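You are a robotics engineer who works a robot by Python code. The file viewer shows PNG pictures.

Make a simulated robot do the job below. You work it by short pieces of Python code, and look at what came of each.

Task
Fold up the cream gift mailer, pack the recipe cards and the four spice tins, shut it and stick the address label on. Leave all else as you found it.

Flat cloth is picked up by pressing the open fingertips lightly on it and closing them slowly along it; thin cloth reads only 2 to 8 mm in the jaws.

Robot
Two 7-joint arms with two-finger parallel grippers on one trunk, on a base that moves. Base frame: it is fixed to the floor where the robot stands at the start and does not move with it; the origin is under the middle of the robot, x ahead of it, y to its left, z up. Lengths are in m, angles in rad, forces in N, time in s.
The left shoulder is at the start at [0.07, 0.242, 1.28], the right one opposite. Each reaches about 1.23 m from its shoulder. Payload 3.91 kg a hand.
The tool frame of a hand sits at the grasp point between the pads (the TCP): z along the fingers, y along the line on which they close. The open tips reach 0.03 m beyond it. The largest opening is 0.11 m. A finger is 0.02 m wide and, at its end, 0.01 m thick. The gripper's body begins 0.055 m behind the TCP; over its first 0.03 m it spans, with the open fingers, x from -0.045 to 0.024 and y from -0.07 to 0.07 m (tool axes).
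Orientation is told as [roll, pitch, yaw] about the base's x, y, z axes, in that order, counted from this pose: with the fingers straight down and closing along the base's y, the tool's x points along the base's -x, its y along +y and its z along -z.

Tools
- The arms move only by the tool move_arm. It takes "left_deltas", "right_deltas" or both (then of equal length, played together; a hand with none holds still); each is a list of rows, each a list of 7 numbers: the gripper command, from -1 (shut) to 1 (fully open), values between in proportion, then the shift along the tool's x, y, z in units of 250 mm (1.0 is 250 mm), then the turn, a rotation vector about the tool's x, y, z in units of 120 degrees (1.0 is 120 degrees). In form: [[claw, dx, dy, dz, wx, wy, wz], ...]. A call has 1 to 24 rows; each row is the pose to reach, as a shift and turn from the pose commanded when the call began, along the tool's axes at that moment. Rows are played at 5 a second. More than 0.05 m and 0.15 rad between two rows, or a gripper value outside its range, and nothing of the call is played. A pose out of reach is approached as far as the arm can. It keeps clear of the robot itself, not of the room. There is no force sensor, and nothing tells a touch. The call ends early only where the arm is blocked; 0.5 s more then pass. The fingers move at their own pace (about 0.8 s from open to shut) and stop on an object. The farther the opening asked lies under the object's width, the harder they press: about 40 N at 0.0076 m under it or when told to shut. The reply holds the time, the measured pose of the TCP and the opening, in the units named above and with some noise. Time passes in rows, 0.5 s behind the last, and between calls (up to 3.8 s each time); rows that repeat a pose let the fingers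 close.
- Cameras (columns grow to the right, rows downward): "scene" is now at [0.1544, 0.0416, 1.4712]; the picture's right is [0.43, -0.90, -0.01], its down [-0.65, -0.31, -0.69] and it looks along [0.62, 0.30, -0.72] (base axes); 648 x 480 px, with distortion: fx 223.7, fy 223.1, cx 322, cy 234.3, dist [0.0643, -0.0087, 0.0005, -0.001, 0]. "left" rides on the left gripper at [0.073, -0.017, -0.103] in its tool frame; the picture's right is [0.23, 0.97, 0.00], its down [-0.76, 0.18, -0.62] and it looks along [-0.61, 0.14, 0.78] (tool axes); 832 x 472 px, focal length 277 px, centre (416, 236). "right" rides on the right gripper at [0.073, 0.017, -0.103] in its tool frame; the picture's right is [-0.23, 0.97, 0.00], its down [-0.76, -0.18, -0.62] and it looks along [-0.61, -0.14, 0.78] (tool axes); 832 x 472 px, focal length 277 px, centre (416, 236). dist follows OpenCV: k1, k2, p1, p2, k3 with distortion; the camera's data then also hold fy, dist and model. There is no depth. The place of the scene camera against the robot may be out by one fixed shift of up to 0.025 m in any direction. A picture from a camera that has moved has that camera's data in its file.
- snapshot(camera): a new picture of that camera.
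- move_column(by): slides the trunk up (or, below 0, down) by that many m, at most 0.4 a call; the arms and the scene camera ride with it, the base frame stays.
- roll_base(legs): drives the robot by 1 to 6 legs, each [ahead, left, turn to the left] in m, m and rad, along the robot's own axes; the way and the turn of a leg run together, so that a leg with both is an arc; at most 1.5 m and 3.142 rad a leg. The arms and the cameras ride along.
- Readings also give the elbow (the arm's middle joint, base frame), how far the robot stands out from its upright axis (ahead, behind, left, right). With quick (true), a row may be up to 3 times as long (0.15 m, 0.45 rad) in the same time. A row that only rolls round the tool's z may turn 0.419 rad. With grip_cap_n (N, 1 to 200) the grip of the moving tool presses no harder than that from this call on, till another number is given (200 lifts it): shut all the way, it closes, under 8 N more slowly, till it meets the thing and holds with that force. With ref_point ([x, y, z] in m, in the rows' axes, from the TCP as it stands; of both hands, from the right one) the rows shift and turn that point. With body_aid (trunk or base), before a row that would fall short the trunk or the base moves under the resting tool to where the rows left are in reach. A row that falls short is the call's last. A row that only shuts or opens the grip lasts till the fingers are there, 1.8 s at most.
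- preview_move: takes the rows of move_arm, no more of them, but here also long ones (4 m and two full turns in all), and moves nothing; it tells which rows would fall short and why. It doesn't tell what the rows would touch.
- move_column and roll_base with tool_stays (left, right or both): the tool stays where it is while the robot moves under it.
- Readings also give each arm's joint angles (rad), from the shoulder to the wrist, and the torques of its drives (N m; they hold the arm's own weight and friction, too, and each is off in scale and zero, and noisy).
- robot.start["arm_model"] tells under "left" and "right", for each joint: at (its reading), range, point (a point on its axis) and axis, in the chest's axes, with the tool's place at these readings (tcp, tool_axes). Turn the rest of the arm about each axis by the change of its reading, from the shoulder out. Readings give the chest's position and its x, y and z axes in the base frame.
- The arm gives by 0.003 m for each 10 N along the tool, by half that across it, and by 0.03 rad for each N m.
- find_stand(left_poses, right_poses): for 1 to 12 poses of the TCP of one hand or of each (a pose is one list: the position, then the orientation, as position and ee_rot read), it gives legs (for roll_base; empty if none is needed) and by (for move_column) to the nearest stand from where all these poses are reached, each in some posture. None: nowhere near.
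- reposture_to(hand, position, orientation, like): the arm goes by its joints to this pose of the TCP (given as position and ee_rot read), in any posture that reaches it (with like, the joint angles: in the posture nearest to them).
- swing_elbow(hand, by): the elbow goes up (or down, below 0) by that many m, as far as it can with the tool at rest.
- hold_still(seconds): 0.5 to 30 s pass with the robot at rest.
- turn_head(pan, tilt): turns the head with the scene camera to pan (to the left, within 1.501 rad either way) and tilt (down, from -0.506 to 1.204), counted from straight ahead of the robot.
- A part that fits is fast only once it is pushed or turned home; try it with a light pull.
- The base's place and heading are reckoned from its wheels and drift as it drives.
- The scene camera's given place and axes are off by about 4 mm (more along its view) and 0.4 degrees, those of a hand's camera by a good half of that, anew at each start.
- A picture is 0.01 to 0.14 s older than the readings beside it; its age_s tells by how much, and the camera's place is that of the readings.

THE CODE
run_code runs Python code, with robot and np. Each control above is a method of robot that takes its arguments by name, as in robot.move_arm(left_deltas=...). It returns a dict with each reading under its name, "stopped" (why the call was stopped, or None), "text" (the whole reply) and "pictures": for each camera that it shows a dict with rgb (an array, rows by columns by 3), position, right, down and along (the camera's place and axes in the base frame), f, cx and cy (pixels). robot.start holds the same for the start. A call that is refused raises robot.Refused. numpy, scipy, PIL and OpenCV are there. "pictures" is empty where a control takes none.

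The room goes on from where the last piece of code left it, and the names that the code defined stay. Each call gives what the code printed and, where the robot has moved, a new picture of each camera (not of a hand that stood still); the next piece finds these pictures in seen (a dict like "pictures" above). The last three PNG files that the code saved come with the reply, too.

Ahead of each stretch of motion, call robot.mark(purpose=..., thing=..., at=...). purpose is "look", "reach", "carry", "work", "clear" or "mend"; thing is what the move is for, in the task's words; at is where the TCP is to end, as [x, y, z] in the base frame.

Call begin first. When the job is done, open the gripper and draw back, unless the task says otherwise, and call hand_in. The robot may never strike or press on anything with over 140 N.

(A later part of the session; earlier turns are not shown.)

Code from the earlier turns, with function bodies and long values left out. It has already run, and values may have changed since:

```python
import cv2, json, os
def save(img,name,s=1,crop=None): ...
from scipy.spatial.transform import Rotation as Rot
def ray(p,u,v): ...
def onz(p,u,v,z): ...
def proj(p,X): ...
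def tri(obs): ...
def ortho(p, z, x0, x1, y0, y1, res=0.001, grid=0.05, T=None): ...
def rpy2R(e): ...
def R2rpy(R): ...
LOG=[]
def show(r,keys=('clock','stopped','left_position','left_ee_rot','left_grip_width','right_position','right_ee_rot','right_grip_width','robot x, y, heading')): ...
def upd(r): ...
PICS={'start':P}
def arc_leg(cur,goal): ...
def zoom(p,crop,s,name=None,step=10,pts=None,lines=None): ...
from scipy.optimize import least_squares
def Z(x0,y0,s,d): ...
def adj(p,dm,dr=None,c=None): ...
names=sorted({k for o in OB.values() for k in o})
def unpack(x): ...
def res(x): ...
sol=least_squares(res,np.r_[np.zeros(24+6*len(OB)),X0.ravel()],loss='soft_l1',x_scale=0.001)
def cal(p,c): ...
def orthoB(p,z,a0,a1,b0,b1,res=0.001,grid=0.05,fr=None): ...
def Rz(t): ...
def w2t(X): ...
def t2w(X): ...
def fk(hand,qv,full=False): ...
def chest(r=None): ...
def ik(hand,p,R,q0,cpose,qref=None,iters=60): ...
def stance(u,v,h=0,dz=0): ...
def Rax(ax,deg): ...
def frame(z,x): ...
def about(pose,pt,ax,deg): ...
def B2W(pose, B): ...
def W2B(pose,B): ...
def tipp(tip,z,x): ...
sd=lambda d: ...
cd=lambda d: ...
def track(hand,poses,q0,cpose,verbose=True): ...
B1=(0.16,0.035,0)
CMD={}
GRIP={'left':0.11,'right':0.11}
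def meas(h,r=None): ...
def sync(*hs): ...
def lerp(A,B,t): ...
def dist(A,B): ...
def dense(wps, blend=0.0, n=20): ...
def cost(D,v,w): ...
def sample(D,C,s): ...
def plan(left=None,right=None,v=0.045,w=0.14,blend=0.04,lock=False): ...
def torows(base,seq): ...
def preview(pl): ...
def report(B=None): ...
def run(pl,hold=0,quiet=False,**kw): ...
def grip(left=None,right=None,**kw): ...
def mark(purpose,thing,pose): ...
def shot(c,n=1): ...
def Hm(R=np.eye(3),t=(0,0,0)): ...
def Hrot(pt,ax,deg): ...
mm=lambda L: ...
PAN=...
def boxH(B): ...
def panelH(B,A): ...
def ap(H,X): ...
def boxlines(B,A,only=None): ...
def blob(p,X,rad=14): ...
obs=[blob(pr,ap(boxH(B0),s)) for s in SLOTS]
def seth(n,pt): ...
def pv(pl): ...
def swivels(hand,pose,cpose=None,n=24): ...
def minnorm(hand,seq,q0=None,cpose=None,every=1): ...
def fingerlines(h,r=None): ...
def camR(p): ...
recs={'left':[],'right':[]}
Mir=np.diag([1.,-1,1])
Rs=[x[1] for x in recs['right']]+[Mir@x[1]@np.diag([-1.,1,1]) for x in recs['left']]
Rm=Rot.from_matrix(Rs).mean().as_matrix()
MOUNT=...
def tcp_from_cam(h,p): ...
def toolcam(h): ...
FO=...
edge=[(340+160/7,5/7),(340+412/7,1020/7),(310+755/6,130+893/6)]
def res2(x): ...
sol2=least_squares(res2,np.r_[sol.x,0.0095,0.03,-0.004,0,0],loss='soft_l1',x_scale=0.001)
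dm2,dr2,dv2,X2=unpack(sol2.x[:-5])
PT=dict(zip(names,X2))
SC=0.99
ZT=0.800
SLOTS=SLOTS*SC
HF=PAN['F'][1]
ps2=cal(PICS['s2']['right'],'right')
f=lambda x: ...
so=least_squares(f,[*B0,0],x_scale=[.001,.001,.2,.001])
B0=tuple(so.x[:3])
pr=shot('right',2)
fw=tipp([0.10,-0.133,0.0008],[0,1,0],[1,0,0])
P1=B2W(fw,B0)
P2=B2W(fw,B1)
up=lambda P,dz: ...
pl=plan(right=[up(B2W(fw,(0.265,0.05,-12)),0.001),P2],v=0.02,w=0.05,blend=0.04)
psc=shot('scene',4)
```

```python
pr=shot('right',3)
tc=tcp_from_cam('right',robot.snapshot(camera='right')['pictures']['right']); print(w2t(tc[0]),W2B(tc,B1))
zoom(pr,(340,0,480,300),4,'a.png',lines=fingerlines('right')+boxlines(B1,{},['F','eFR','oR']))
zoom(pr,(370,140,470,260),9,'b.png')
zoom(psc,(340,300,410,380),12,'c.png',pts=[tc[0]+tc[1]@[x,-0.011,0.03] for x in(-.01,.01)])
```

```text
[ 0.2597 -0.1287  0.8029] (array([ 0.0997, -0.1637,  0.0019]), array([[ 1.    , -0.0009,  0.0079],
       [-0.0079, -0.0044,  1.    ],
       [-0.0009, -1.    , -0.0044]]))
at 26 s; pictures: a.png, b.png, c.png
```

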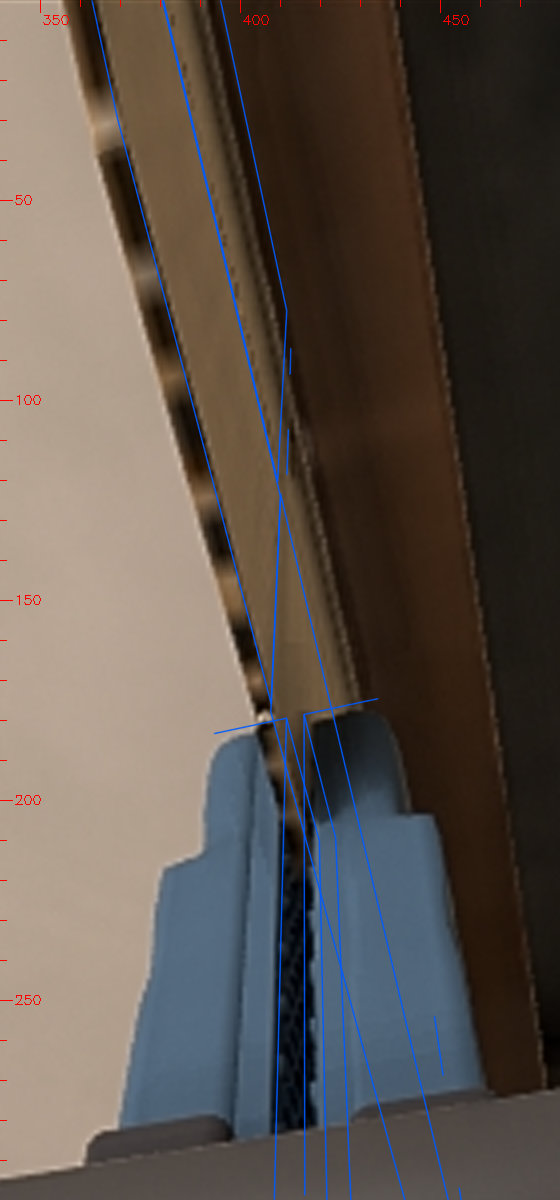

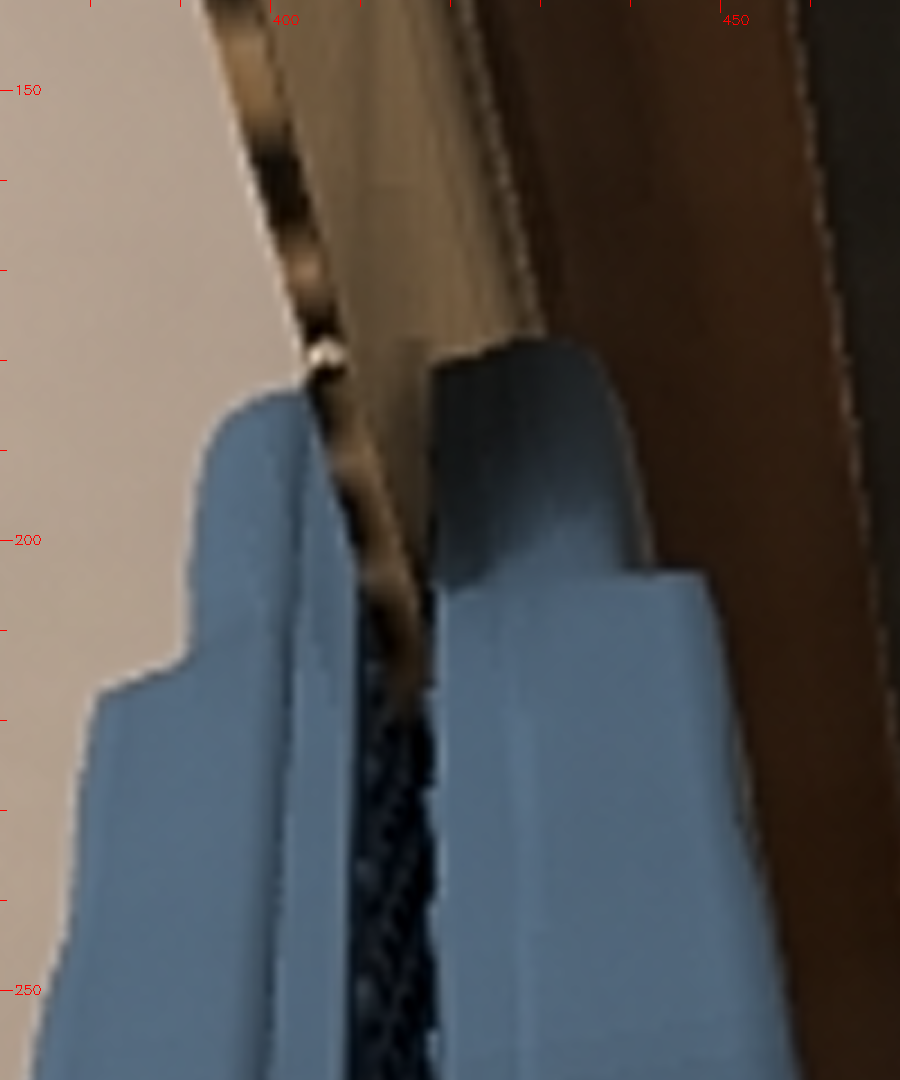

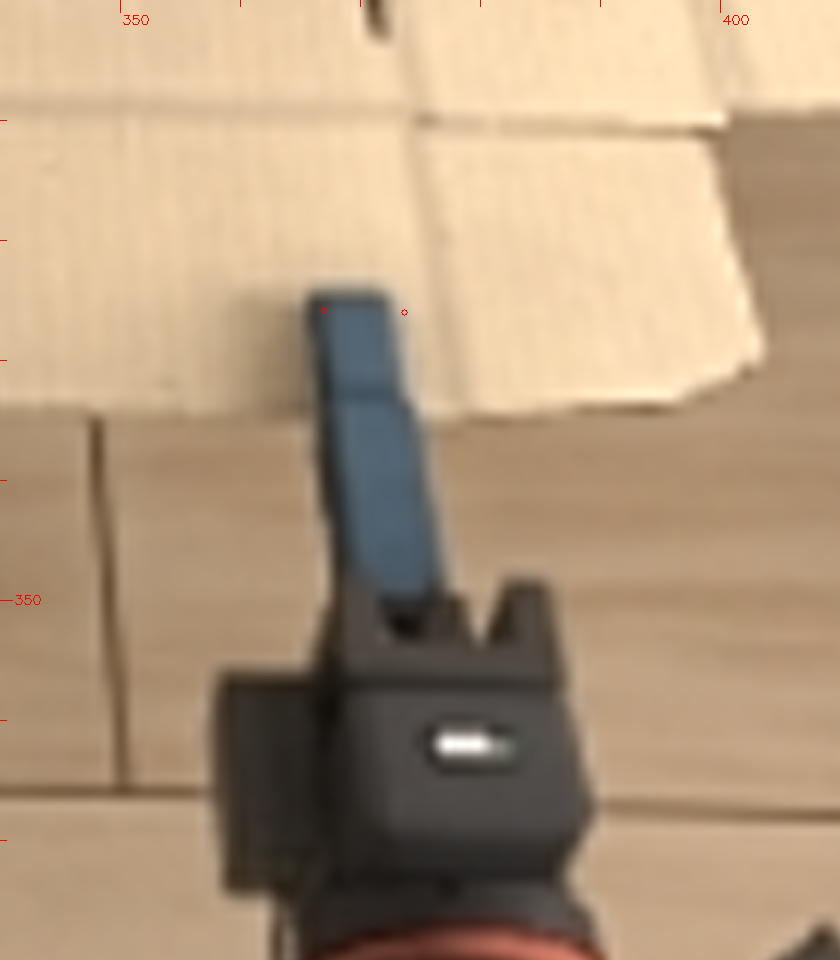

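```python
B1=(0.16,0.038,-0.2)
def arc(pose,B,pt,ax,degs):
    pb=W2B(pose,B); return [B2W(about(pb,pt,ax,d),B) for d in degs]
g0=CMD['right']; hf=np.array(HF)+[0,0,0.001]
wp=arc(g0,B1,hf,[-1,0,0],np.linspace(0,115,24)[1:])
pl=plan(right=wp,w=0.12,blend=0); print(len(pl['right']),pv(pl))
mark('work','front wall of the mailer',wp[-1])
run(pl)
pa=shot('scene',2)
grip(right=0.09)
pr=shot('right',2); psc=shot('scene',4)
zoom(pa,(230,170,440,350),5,'a.png',lines=boxlines(B1,{'F':115}))
zoom(psc,(230,170,440,350),5,'b.png',lines=boxlines(B1,{'F':90}))
zoom(pr,(0,0,832,472),2,'c.png',lines=boxlines(B1,{'F':90}))
```

```text
18 every row is in reach
NOTE ["right joints allow a turn about the tool's z of: [3.316, -2.618]"]
left tcp(table) [-0.3439 -0.0018  1.022 ] err mm [ 3.4 -0.3  1.3] deg [ 0.1  0.1 -0. ] grip 0.1099 q [ 2.23 -0.27  2.44  2.18  1.27  0.73  1.66] tau [40.17, 0.83, -16.01, -1.99, 0.55, 0.23, -0.41] elbow [-0.01 -0.08  1.58]
right tcp(table) [ 0.2595 -0.0096  0.8798] err mm [-1.  -1.6  1.2] deg [ 0.4  0.  -0.1] grip 0.0024 q [ 0.79  0.72 -1.06  2.01  1.44 -1.91 -0.36] tau [35.92, 9.9, 15.95, 8.56, 0.68, -0.25, -0.36] elbow [ 0.69 -0.19  0.99]
clock 30.4 chest z 1.2801
NOTE ["right joints allow a turn about the tool's z of: [3.316, -2.618]"]
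left tcp(table) [-0.344  -0.0015  1.0215] err mm [3.3 0.  0.8] deg [ 0.1  0.1 -0. ] grip 0.1099 q [ 2.23 -0.27  2.44  2.18  1.27  0.73  1.66] tau [42.1, 0.2, -16.1, -0.47, 0.57, 0.23, -0.32] elbow [-0.01 -0.08  1.58]
right tcp(table) [ 0.2591 -0.0094  0.8798] err mm [-1.3 -1.4  1.2] deg [ 0.2  0.1 -0.2] grip 0.0903 q [ 0.79  0.72 -1.06  2.01  1.44 -1.91 -0.36] tau [35.6, 9.72, 16.75, 9.3, 0.34, -0.11, -0.39] elbow [ 0.69 -0.19  0.99]
clock 31.3 chest z 1.2801
at 31 s; pictures: scene, right, a.png, b.png, c.png
```

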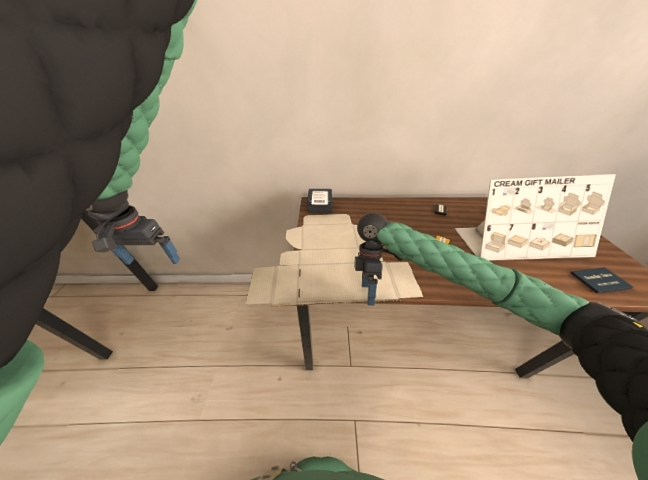

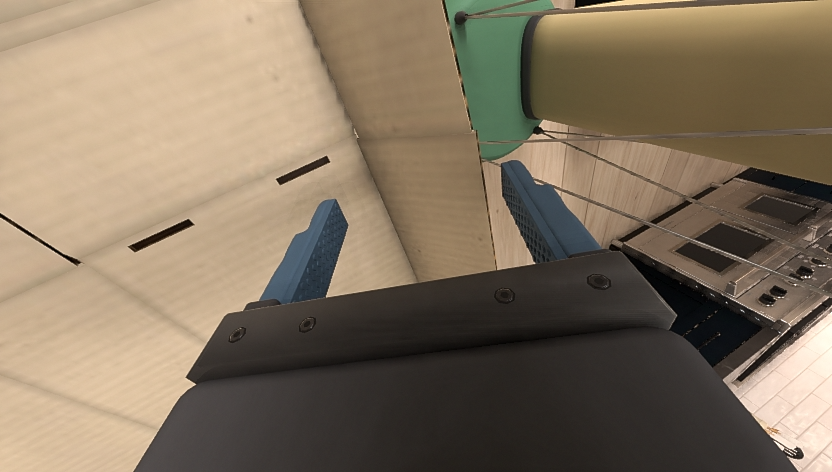

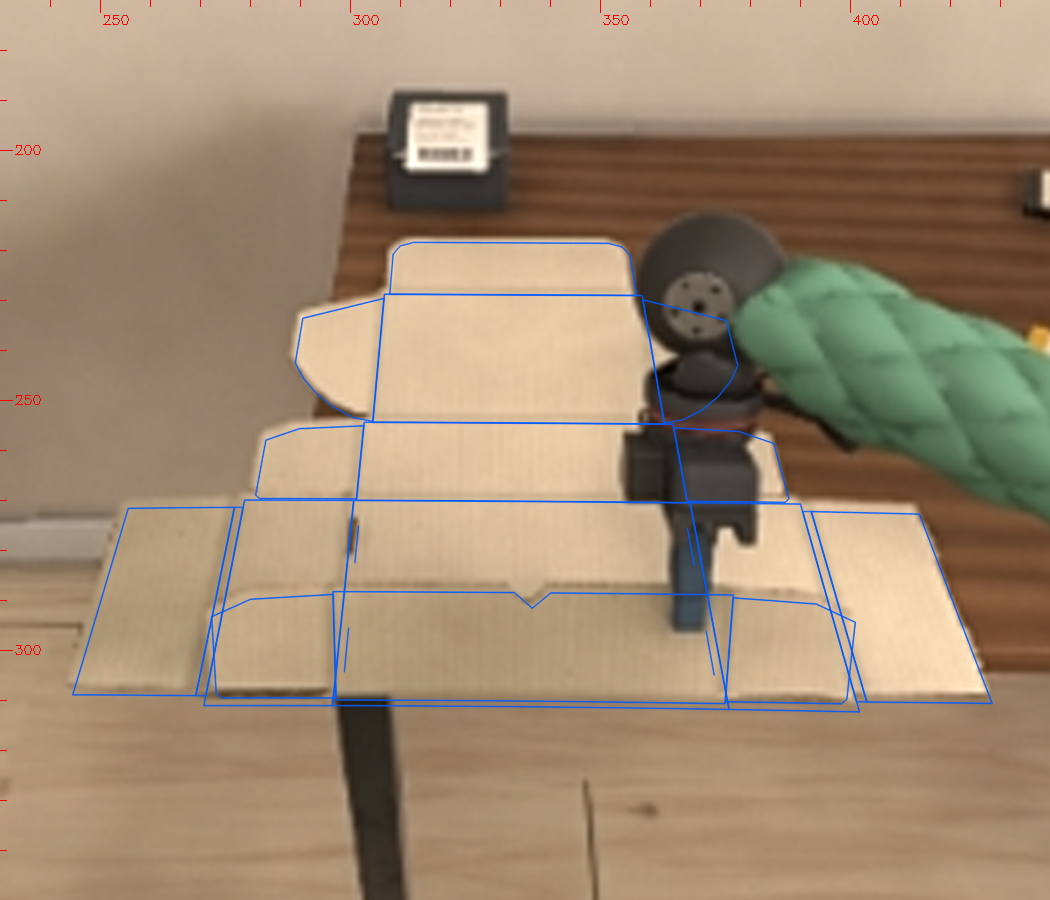

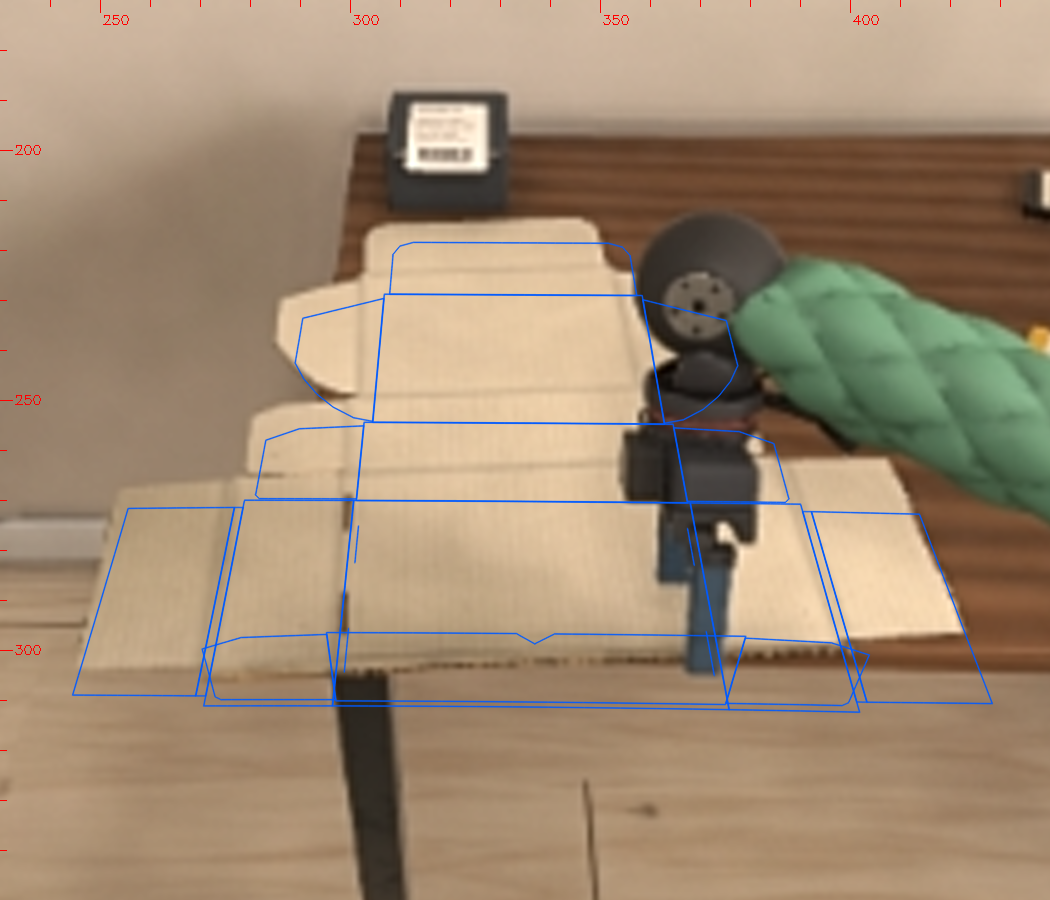

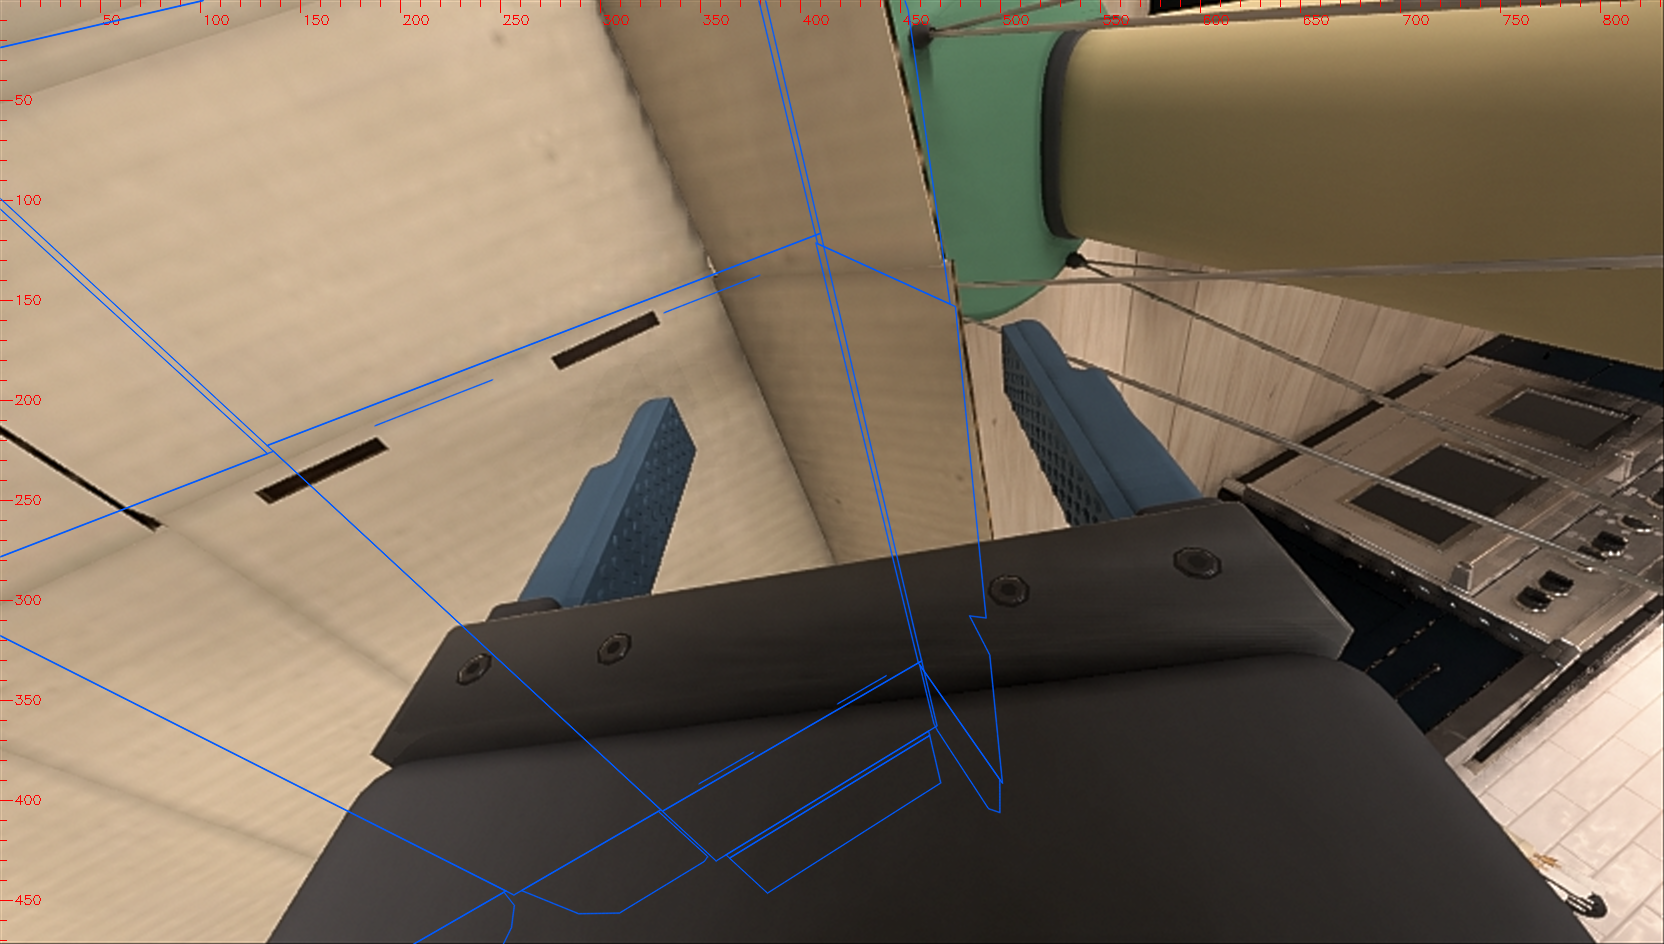

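```python
def fitbox(obs,B,A,freeA=(),freeB=(0,1,2),priorA=None,verbose=True):
    # obs: (picture, panel, flat point [mm, scaled model], u, v[, sigma])
    B=list(B)+[0,0,0][:6-len(B)]; A=dict(A)
    sb=np.array([.001,.001,.3,.001,.3,.3])
    def mk(x):
        B_=list(B); A_=dict(A)
        for i,j in enumerate(freeB): B_[j]=B[j]+x[i]*sb[j]
        for i,n in enumerate(freeA): A_[n]=A.get(n,0)+x[len(freeB)+i]
        return B_,A_
    def f(x):
        B_,A_=mk(x); Hs=panelH(B_,A_); o=[]
        for ob in obs:
            p,n,X,u,v=ob[:5]; sg=ob[5] if len(ob)>5 else 1
            o+=list((proj(p,ap(Hs[n],X))-[u,v])/sg)
        return np.r_[o,x*0.002]
    s=least_squares(f,np.zeros(len(freeB)+len(freeA))); B_,A_=mk(s.x)
    if verbose: print('B',np.round(B_,4),'A',{k:round(float(v),1) for k,v in A_.items()},'res',np.round(s.fun[:2*len(obs)],1))
    return tuple(B_),A_
def V(n,i,dz=0.0): return PAN[n][3][i]+[0,0,dz]
TOP=np.array([0,0,0.001])
o=[(pr,'base',SLOTS[2]+TOP,605/2,340/2),(pr,'base',SLOTS[3]+TOP,321/2,470/2),(pr,'F',V('F',2),950/2,260/2),(pr,'base',np.array([.1255,.0835,.001]),158/2,526/2)]
Bn,An=fitbox(o,B1,{'F':70},['F'],(0,1,2,3))
zoom(pr,(0,0,832,472),2,'c.png',lines=boxlines(Bn,An))
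zoom(psc,(230,170,440,350),5,'b.png',lines=boxlines(Bn,An))
r=upd(robot.hold_still(seconds=3)) if False else None
```

```text
B [ 0.1554  0.0679  2.8372 -0.0035  0.      0.    ] A {'F': 53.3} res [-0.   0.3  1.  -0.6 -0.2 -0.2 -0.7  0.5]
at 31 s; pictures: c.png, b.png
```

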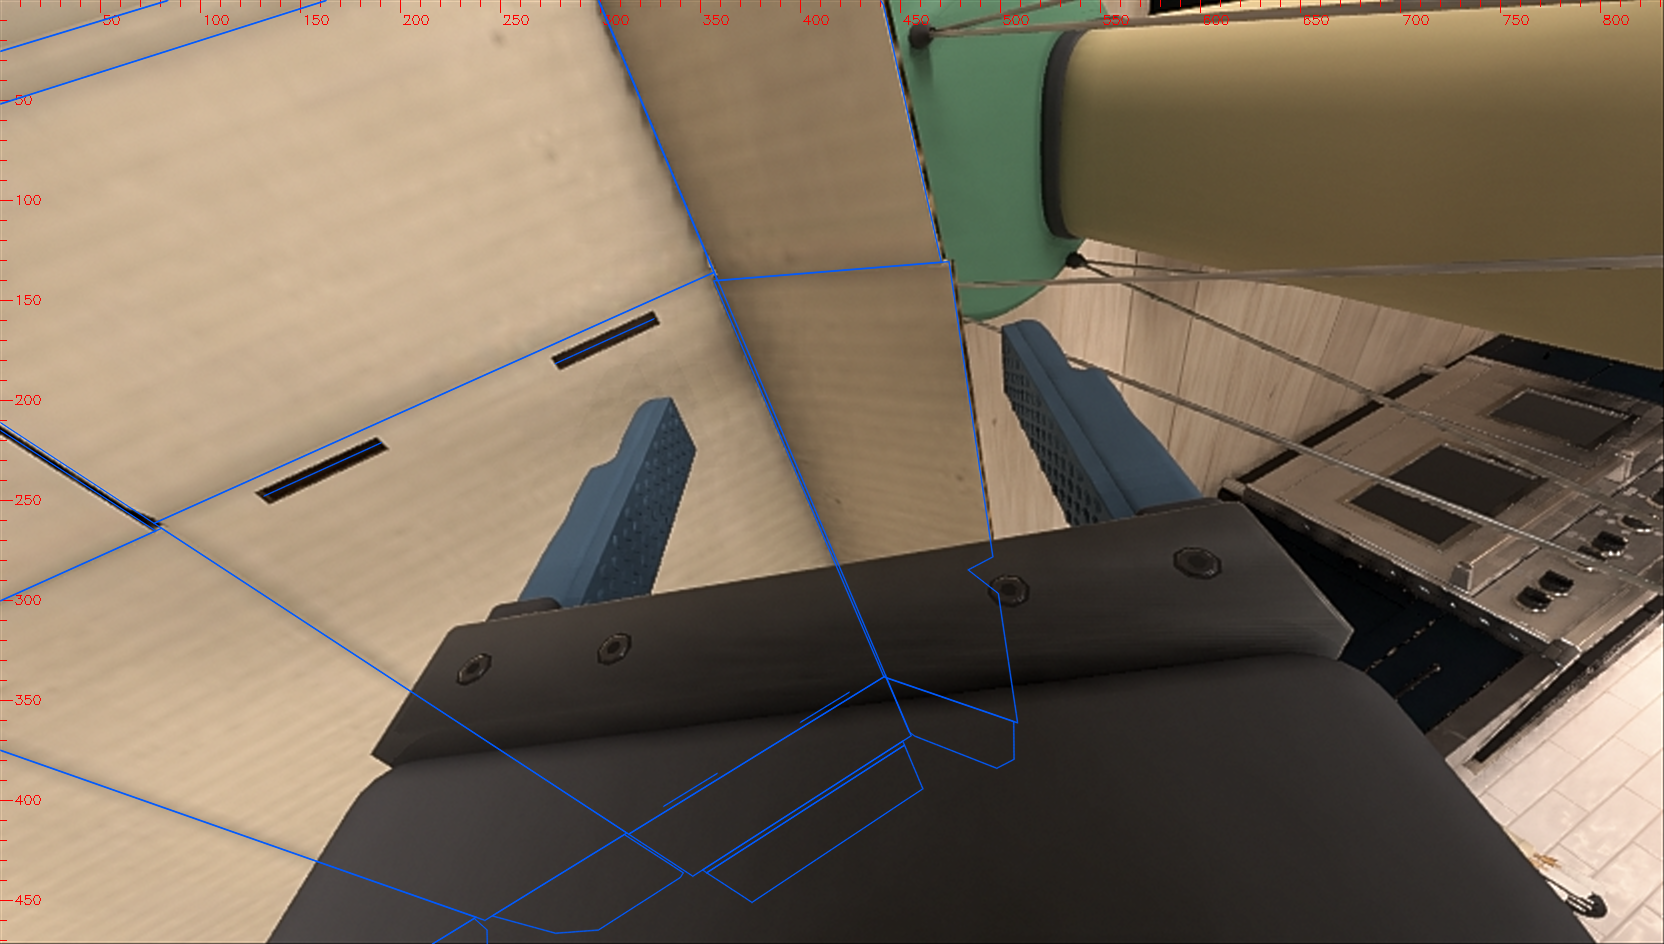

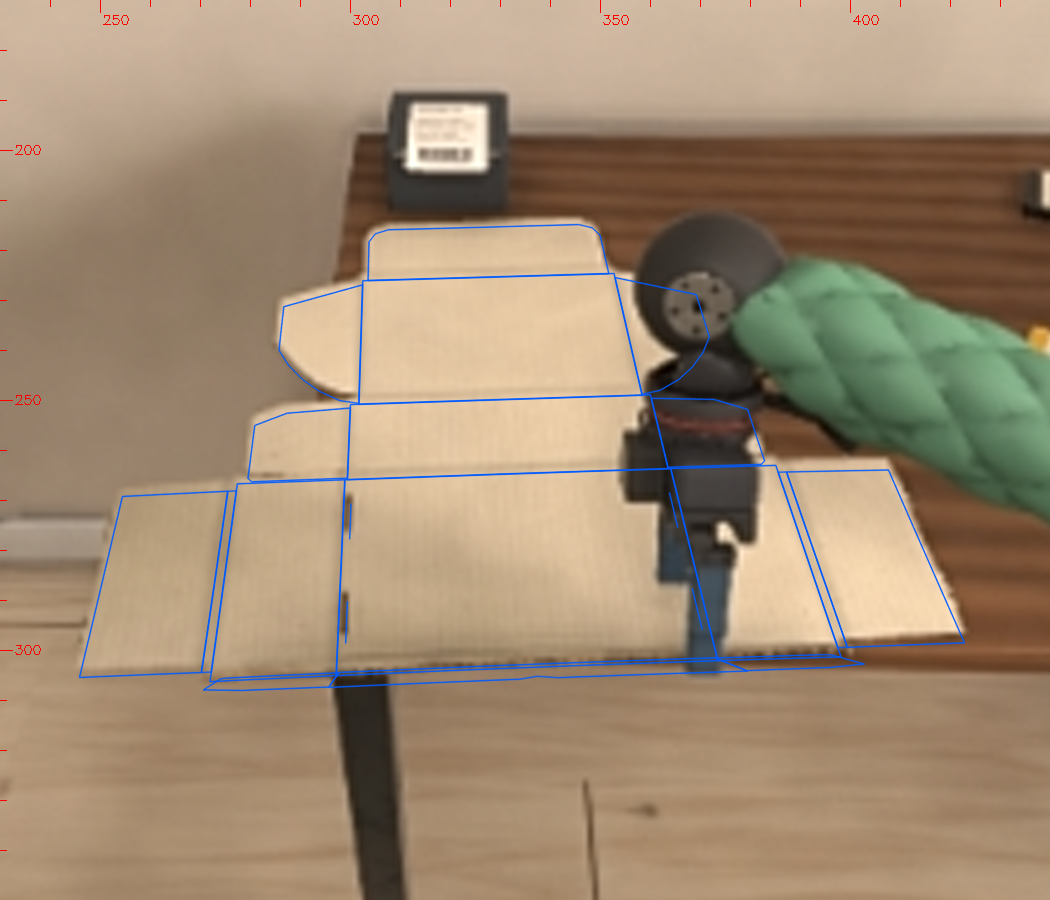

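```python
from matplotlib.path import Path as MPath
```

```text
Traceback (most recent call last):
  File "code29", line 2, in <module>
    from matplotlib.path import Path as MPath
ModuleNotFoundError: No module named 'matplotlib'
at 31 s; pictures: none, as the robot has not moved
```

```python
def polypts(poly,d=0.006):
    P2=poly[:,:2].astype(np.float32); out=[]
    for i in range(len(poly)):
        a,b=poly[i],poly[(i+1)%len(poly)]; n=max(1,int(np.linalg.norm(b-a)/0.003)); out+=[a+(b-a)*t for t in np.arange(n)/n]
    lo,hi=poly.min(0),poly.max(0)
    for x in np.arange(lo[0],hi[0],d):
        for y in np.arange(lo[1],hi[1],d):
            if cv2.pointPolygonTest(P2*1000,(float(x*1000),float(y*1000)),False)>0: out.append([x,y,0])
    return np.array(out)
PP={n:polypts(v[3]) for n,v in PAN.items()}
def gboxes(h,w):
    s_=1 if h=='right' else -1; G={}
    for s,n in((1,'+'),(-1,'-')):
        ys=lambda a,b:sorted([s*(w/2+a),s*(w/2+b)])
        G['tip'+n]=([-.0095,.0095],ys(0,.010),[.008,.03]); G['fin'+n]=([-.01,.01],ys(0,.018),[-.055,.008])
    hw=max(0.062,w/2+0.02)
    G['body']=([-.016,.026],[-hw,hw],[-.125,-.055]); G['block']=([-.045,-.016],[-.05,.05],[-.125,-.07])
    G['flange']=([-.042,.042],[-.042,.042],[-.16,-.125]); G['wrist']=([-.052,.052],[-.052,.052],[-.24,-.16])
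    G['cam']=([.06,.105],[s_*.02-.022,s_*.02+.022],[-.135,-.09])
    return {k:(np.mean(v,1),np.diff(v,axis=1)[:,0]/2) for k,v in G.items()}
def sdf(X,c,hs):
    d=np.abs(X-c)-hs; return np.linalg.norm(np.maximum(d,0),axis=1)+np.minimum(d.max(1),0)
CORN=np.array([[i,j,k] for i in(-1,1) for j in(-1,1) for k in(-1,1)])
def clear(h,pose,w,B,A,skip=(),top=3):
    Hs=panelH(B,A); out=[]; G=gboxes(h,w)
    for n in PAN:
        X=(ap(Hs[n],PP[n])-pose[0])@pose[1]
        best=min(((sdf(X,*G[g]).min()-0.0012,g) for g in G if (n,g[:3]) not in skip and not(n in skip and g[:3] in('tip','fin'))),default=None)
        if best: out.append((round(best[0]*1000),n,best[1]))
    bt=[]
    for g,(c,hs) in G.items():
        pts=np.array([[i,j,k] for i in(-1,0,1) for j in(-1,0,1) for k in(-1,0,1)])*hs+c
        bt.append((sdf(w2t(pts@pose[1].T+pose[0]),np.array([0.64,0.315,ZT-0.0125]),np.array([0.64,0.315,0.0125])).min(),g))
    b=min(bt); out.append((round(b[0]*1000),'table',b[1]))
    return sorted(out)[:top]
def H2W(H,pose): return (ap(H,pose[0]),H[:3,:3]@pose[1])
def W2H(H,pose): return (H[:3,:3].T@(pose[0]-H[:3,3]),H[:3,:3].T@pose[1])
def on(n,pose,B,A): return H2W(panelH(B,A)[n],pose)
Bn,An=fitbox(o,B1,{'F':60},['F'],(0,1,2))
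fw2=tipp([0.095,-0.139,0],[-sd(12),cd(12),0],[1,0,0])
g1=on('F',fw2,Bn,An)
pl=plan(right=[(*g1,0.035)],v=0.02,w=0.12)
for x in pl['right']: print(round(x[2],3),clear('right',x[:2],x[2],Bn,An))
def bl(Ba,Bb,t): return tuple(np.array(Ba[:3])*(1-t)+np.array(Bb[:3])*t)
sm=lambda t:np.clip(t,0,1)**2*(3-2*np.clip(t,0,1))
FMAX=150
fold=[on('F',fw2,bl(Bn,B1,sm(t*2))+(0.001,0,0),{'F':An['F']+(FMAX-An['F'])*t}) for t in np.linspace(0,1,16)[1:]]
print(clear('right',fold[-1],0.003,B1,{'F':FMAX},skip=('F',),top=5))
print(pv({'right':pl['right']+[(*x,0) for x in fold]}))
_=minnorm('right',pl['right']+fold,every=3)
```

```text
B [0.157  0.0647 3.5838 0.     0.     0.    ] A {'F': 58.4} res [ 1.3 -2.   0.9 -0.1  0.4  0.4 -1.7  2.3]
0.086 [(7, 'F', 'tip+'), (21, 'eFR', 'tip+'), (29, 'base', 'tip-')]
0.08 [(6, 'F', 'tip+'), (20, 'eFR', 'tip+'), (34, 'base', 'tip-')]
0.074 [(7, 'F', 'tip+'), (19, 'eFR', 'tip+'), (38, 'base', 'tip-')]
0.068 [(8, 'F', 'tip+'), (18, 'eFR', 'fin+'), (43, 'base', 'tip-')]
0.062 [(9, 'F', 'fin+'), (18, 'eFR', 'fin+'), (46, 'base', 'tip-')]
0.056 [(11, 'F', 'fin+'), (19, 'eFR', 'fin+'), (49, 'base', 'tip-')]
0.05 [(13, 'F', 'fin+'), (20, 'eFR', 'fin+'), (51, 'base', 'tip-')]
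0.044 [(15, 'F', 'fin+'), (21, 'eFR', 'fin+'), (53, 'base', 'tip-')]
0.037 [(16, 'F', 'fin+'), (21, 'eFR', 'fin+'), (56, 'base', 'tip-')]
0.035 [(16, 'F', 'tip+'), (22, 'eFR', 'fin+'), (56, 'base', 'tip+')]
[(14, 'eFR', 'fin-'), (14, 'oR', 'body'), (15, 'base', 'body'), (16, 'table', 'body'), (20, 'B', 'body')]
every row is in reach
0 [ 0.79  0.73 -1.07  2.01  1.39 -1.88 -0.4 ] 0.000 [ 0.69 -0.2   0.99]
3 [ 0.73  0.82 -1.06  2.19  1.11 -1.68 -0.43] 0.000 [ 0.73 -0.24  1.  ]
6 [ 0.64  0.9  -1.08  2.33  0.78 -1.46 -0.42] 0.000 [ 0.76 -0.28  1.  ]
9 [ 0.54  0.97 -1.09  2.41  0.47 -1.28 -0.38] 0.000 [ 0.78 -0.32  1.  ]
12 [ 0.65  0.91 -1.05  2.33  0.88 -1.45 -0.41] 0.000 [ 0.76 -0.28  1.01]
15 [ 0.71  0.85 -1.03  2.2   1.21 -1.59 -0.4 ] 0.000 [ 0.74 -0.25  1.01]
18 [ 0.75  0.78 -1.02  2.01  1.5  -1.73 -0.42] 0.000 [ 0.71 -0.22  1.  ]
21 [ 0.77  0.7  -1.03  1.79  1.73 -1.87 -0.43] 0.000 [ 0.68 -0.19  0.98]
24 [ 0.82  0.63 -1.13  1.58  1.98 -1.97 -0.42] 0.000 [ 0.65 -0.17  0.98]
at 31 s; pictures: scene
```

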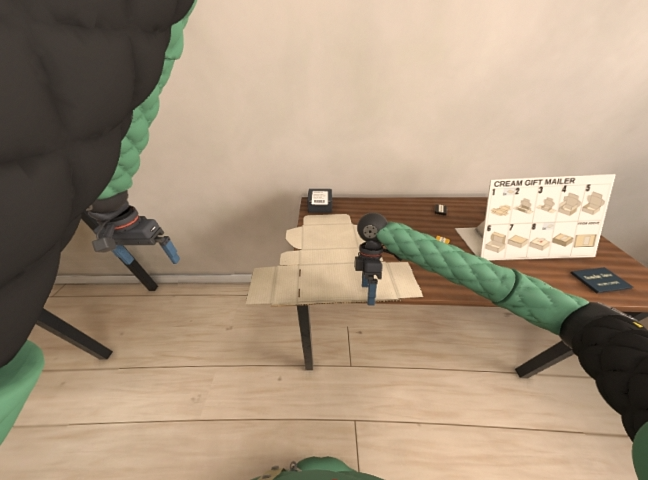

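```python
Bn=(0.156,0.066,3.2); An={'F':56}
g1=on('F',fw2,Bn,An)
mark('reach','front wall of the mailer',g1)
run(plan(right=[(*g1,0.02)],v=0.02,w=0.13),quiet=True)
grip(right=0.0,quiet=True)
fold=[on('F',fw2,bl(Bn,B1,sm(t*2))+(0.001,0,0),{'F':An['F']+(FMAX-An['F'])*t}) for t in np.linspace(0,1,16)[1:]]
mark('work','front wall of the mailer',fold[-1])
run(plan(right=fold,w=0.13,blend=0),hold=8)
pa=shot('scene',2); pb=shot('right',1)
back=[on('F',fw2,B1+(0.001,0,0),{'F':d}) for d in np.linspace(FMAX,82,13)[1:]]
run(plan(right=back,w=0.14,blend=0),quiet=True)
grip(right=0.05)
pr=shot('right',2)
zoom(pa,(230,170,440,350),5,'a.png',lines=boxlines(B1,{'F':150}))
zoom(pb,(0,0,832,472),2,'b.png',lines=boxlines(B1,{'F':150}))
zoom(pr,(0,0,832,472),2,'c.png',lines=boxlines(B1,{'F':82}))
```

```text
NOTE ["right joints allow a turn about the tool's z of: [4.538, -3.491]"]
NOTE ["right joints allow a turn about the tool's z of: [4.538, -3.491]"]
NOTE ["right joints allow a turn about the tool's z of: [4.014, -2.618]"]
left tcp(table) [-0.3463 -0.0007  1.0217] err mm [1.  0.8 1. ] deg [ 0.1  0.1 -0. ] grip 0.1099 q [ 2.23 -0.27  2.44  2.18  1.27  0.73  1.66] tau [42.3, 0.31, -16.61, -2.06, 0.65, 0.23, -0.43] elbow [-0.01 -0.08  1.58]
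right tcp(table) [0.2602 0.0319 0.8504] err mm [-1.  -0.   4.8] deg [ 0.6  0.2 -0.2] grip 0.0025 q [ 0.98  0.69 -1.36  1.62  2.08 -1.83 -0.47] tau [35.63, 10.58, 12.47, 2.63, -0.88, -0.09, -0.07] elbow [ 0.67 -0.14  1.05]
clock 39.7 chest z 1.2798
NOTE ["right joints allow a turn about the tool's z of: [3.84, -2.967]"]
NOTE ["right joints allow a turn about the tool's z of: [3.84, -2.967]"]
left tcp(table) [-0.3453 -0.0007  1.0216] err mm [2.  0.8 0.9] deg [ 0.1  0.1 -0. ] grip 0.1099 q [ 2.23 -0.27  2.44  2.18  1.27  0.73  1.66] tau [42.39, 0.94, -16.07, -1.22, 0.55, 0.28, -0.43] elbow [-0.01 -0.08  1.58]
right tcp(table) [ 0.2621 -0.0566  0.8892] err mm [ 1.2 -0.9  0.9] deg [-0.1  0.3 -0.1] grip 0.05 q [ 0.94  0.97 -1.37  2.36  1.   -1.34 -0.22] tau [28.92, 13.56, 15.34, 8.65, 0.09, -0.04, -0.19] elbow [ 0.78 -0.24  1.09]
clock 43.3 chest z 1.2788
at 43 s; pictures: scene, right, a.png, b.png, c.png
```

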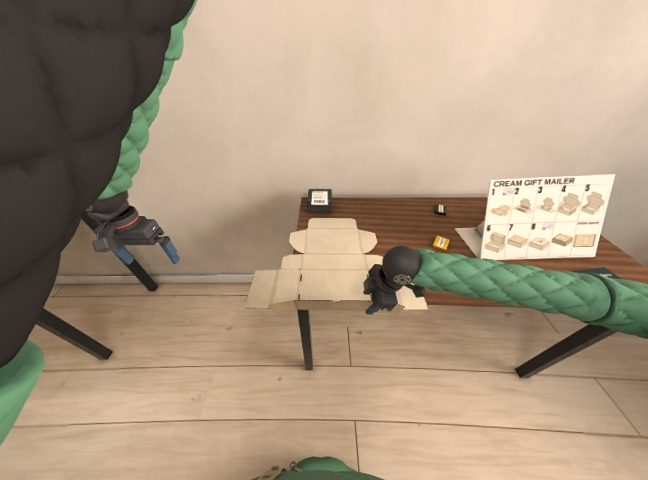

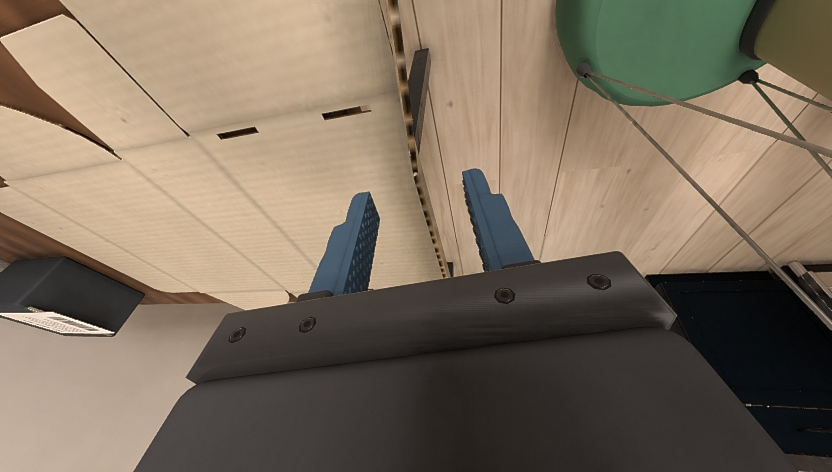

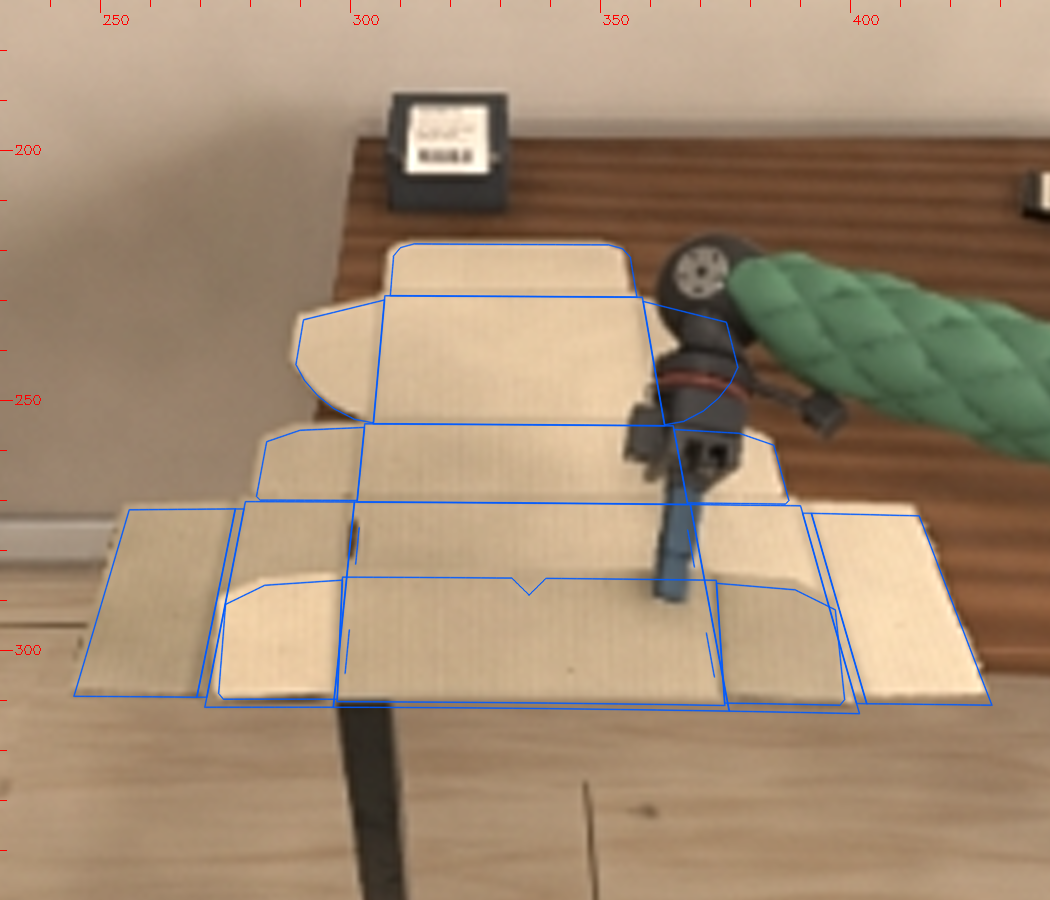

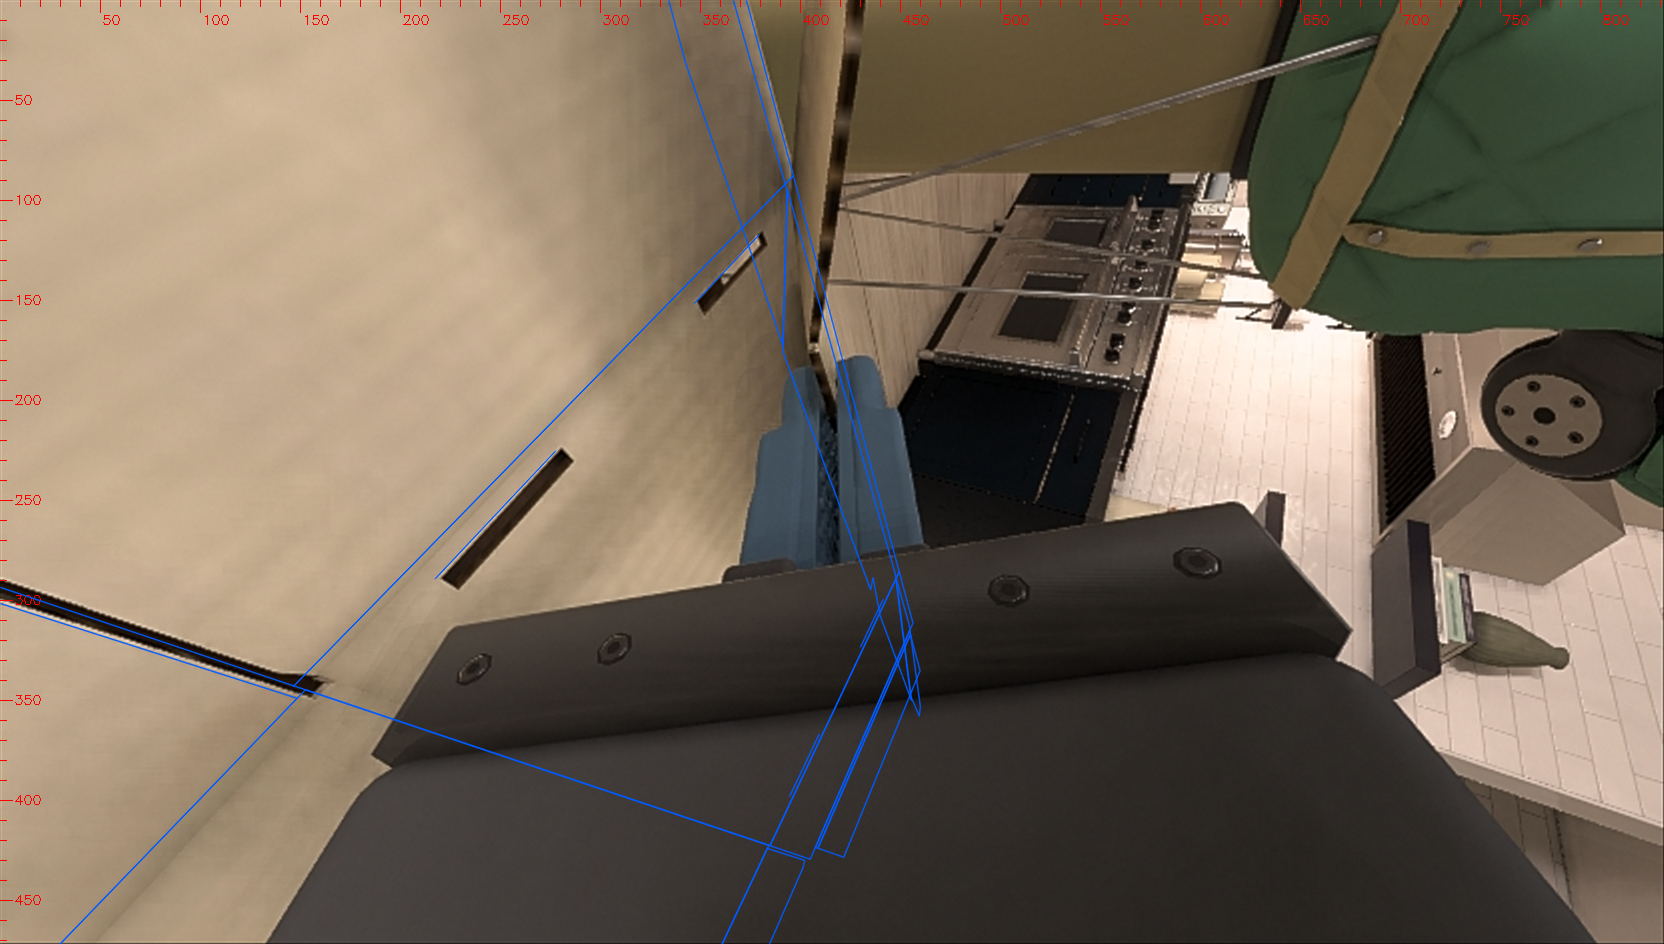

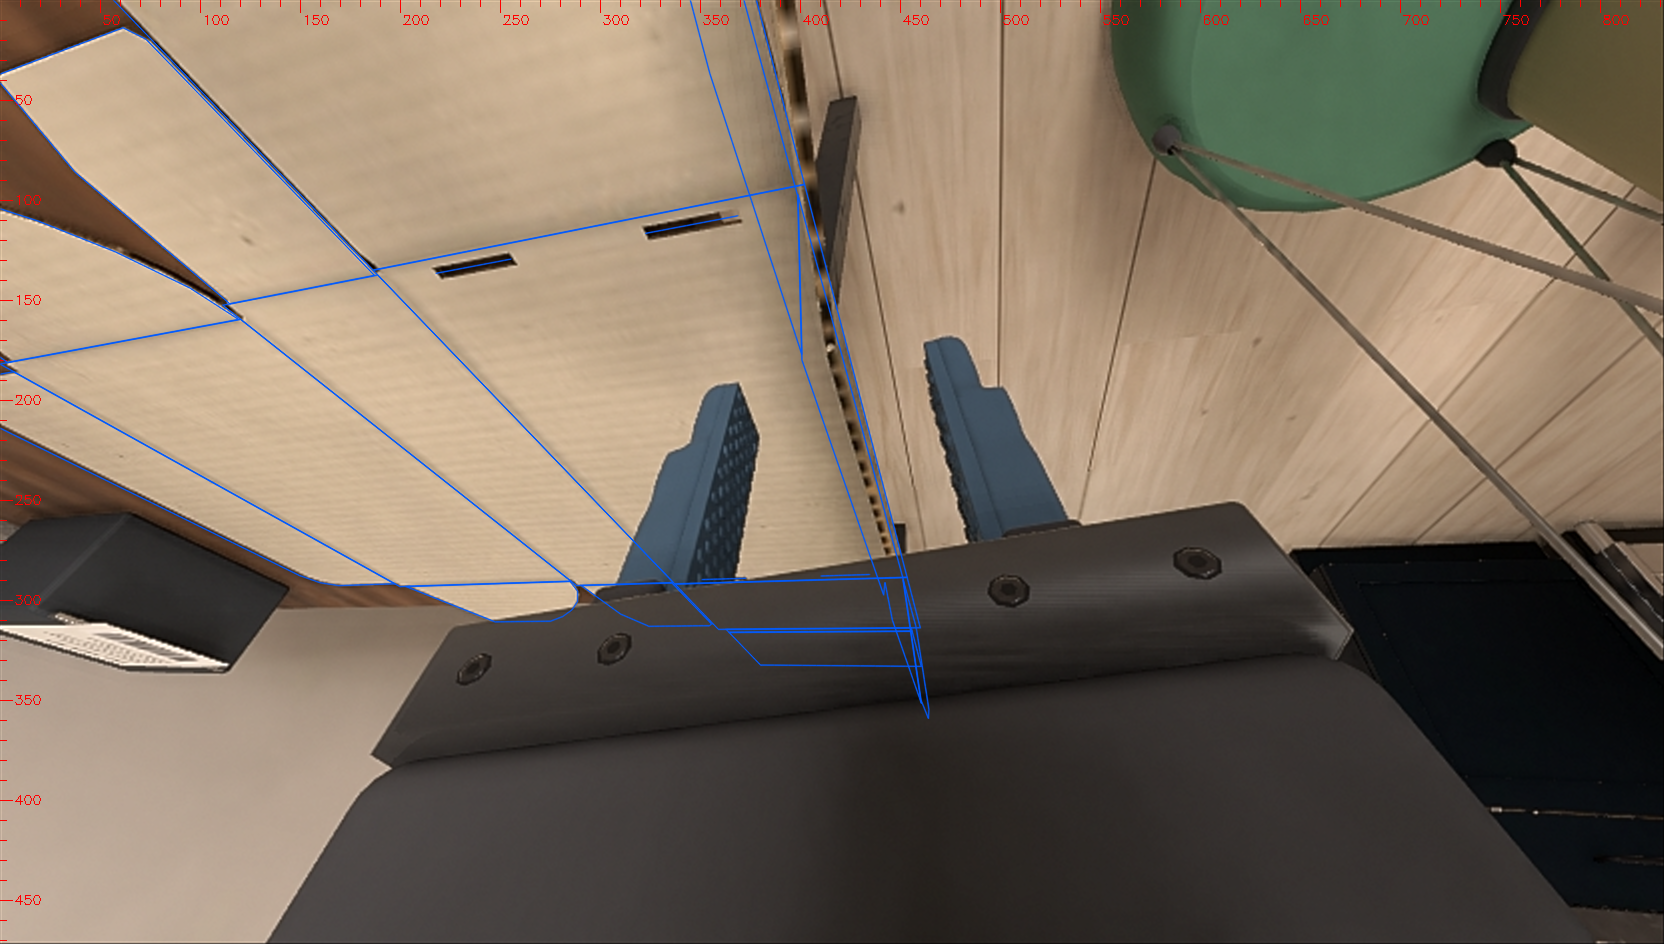

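```python
def run(pl,hold=0,quiet=False,**kw):
    pl={h:list(s)+[s[-1]]*hold for h,s in pl.items()}
    n=len(next(iter(pl.values()))); k=int(np.ceil(n/24)); cuts=np.linspace(0,n,k+1).round().astype(int)
    for a,b in zip(cuts[:-1],cuts[1:]):
        r=upd(robot.move_arm(**{h+'_deltas':torows(CMD[h],s[a:b]) for h,s in pl.items()},**kw))
        extra=[l for l in r['text'].split('\n') if l.split(':')[0] not in robot.start.keys() and 'joints allow' not in l]
        if extra: print('NOTE',extra)
        for h,s in pl.items(): CMD[h]=s[b-1][:2]; GRIP[h]=s[b-1][2]
        if r['stopped'] or any('short' in l for l in extra):
            print('STOPPED',r['stopped']); report(); raise RuntimeError('stopped')
    if not quiet: report()
    return r
o=[(pr,'base',SLOTS[2]+TOP,692/2,224/2),(pr,'base',SLOTS[3]+TOP,475/2,265/2),(pr,'F',V('F',2),830/2,347/2),(pr,'base',np.array([.1255,.0835,.001]),377/2,270/2),(pr,'eBR',V('eBR',3,.001),0,76/2,3)]
Bn,An=fitbox(o[:4],B1,{'F':78},['F'],(0,1,2))
Bn,An=fitbox(o[:4],B1,{'F':78},['F'],(0,1,2,3))
for L in LOG[-8:]: print(L['clock'],L['right_joint torques'],L['right_joint angles'])
zoom(pa,(340,225,410,305),14,'a.png')
```

```text
B [0.1607 0.036  0.1416 0.     0.     0.    ] A {'F': 78.7} res [ 0.2 -1.4 -0.4 -0.2  0.2  0.8 -0.2  1.1]
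B [ 0.1595  0.0388 -0.2815 -0.0024  0.      0.    ] A {'F': 77.9} res [-0.5 -0.5 -0.1 -0.5  0.1  0.5  0.5  0.3]
26.3 [8.41, 18.16, 6.21, 16.25, -0.84, -0.23, 0.01] [0.007, 0.81, -1.148, 2.246, -1.292, -1.255, 0.086]
30.4 [35.92, 9.9, 15.95, 8.56, 0.68, -0.25, -0.36] [0.792, 0.723, -1.065, 2.014, 1.436, -1.913, -0.361]
31.3 [35.6, 9.72, 16.75, 9.3, 0.34, -0.11, -0.39] [0.792, 0.723, -1.063, 2.012, 1.438, -1.913, -0.363]
33.9 [22.68, 19.43, 13.4, 10.96, -0.55, 0.25, -0.4] [0.635, 0.997, -1.229, 2.447, 0.386, -1.26, -0.274]
35.2 [21.57, 18.39, 11.61, 7.4, 0.11, -0.47, -0.37] [0.635, 0.997, -1.229, 2.447, 0.38, -1.26, -0.274]
39.7 [35.63, 10.58, 12.47, 2.63, -0.88, -0.09, -0.07] [0.979, 0.693, -1.356, 1.621, 2.08, -1.833, -0.469]
42.3 [28.27, 13.87, 14.44, 7.06, 0.14, 0.1, -0.4] [0.946, 0.969, -1.372, 2.356, 0.995, -1.346, -0.216]
43.3 [28.92, 13.56, 15.34, 8.65, 0.09, -0.04, -0.19] [0.942, 0.97, -1.372, 2.356, 0.997, -1.344, -0.22]
at 43 s; pictures: a.png
```

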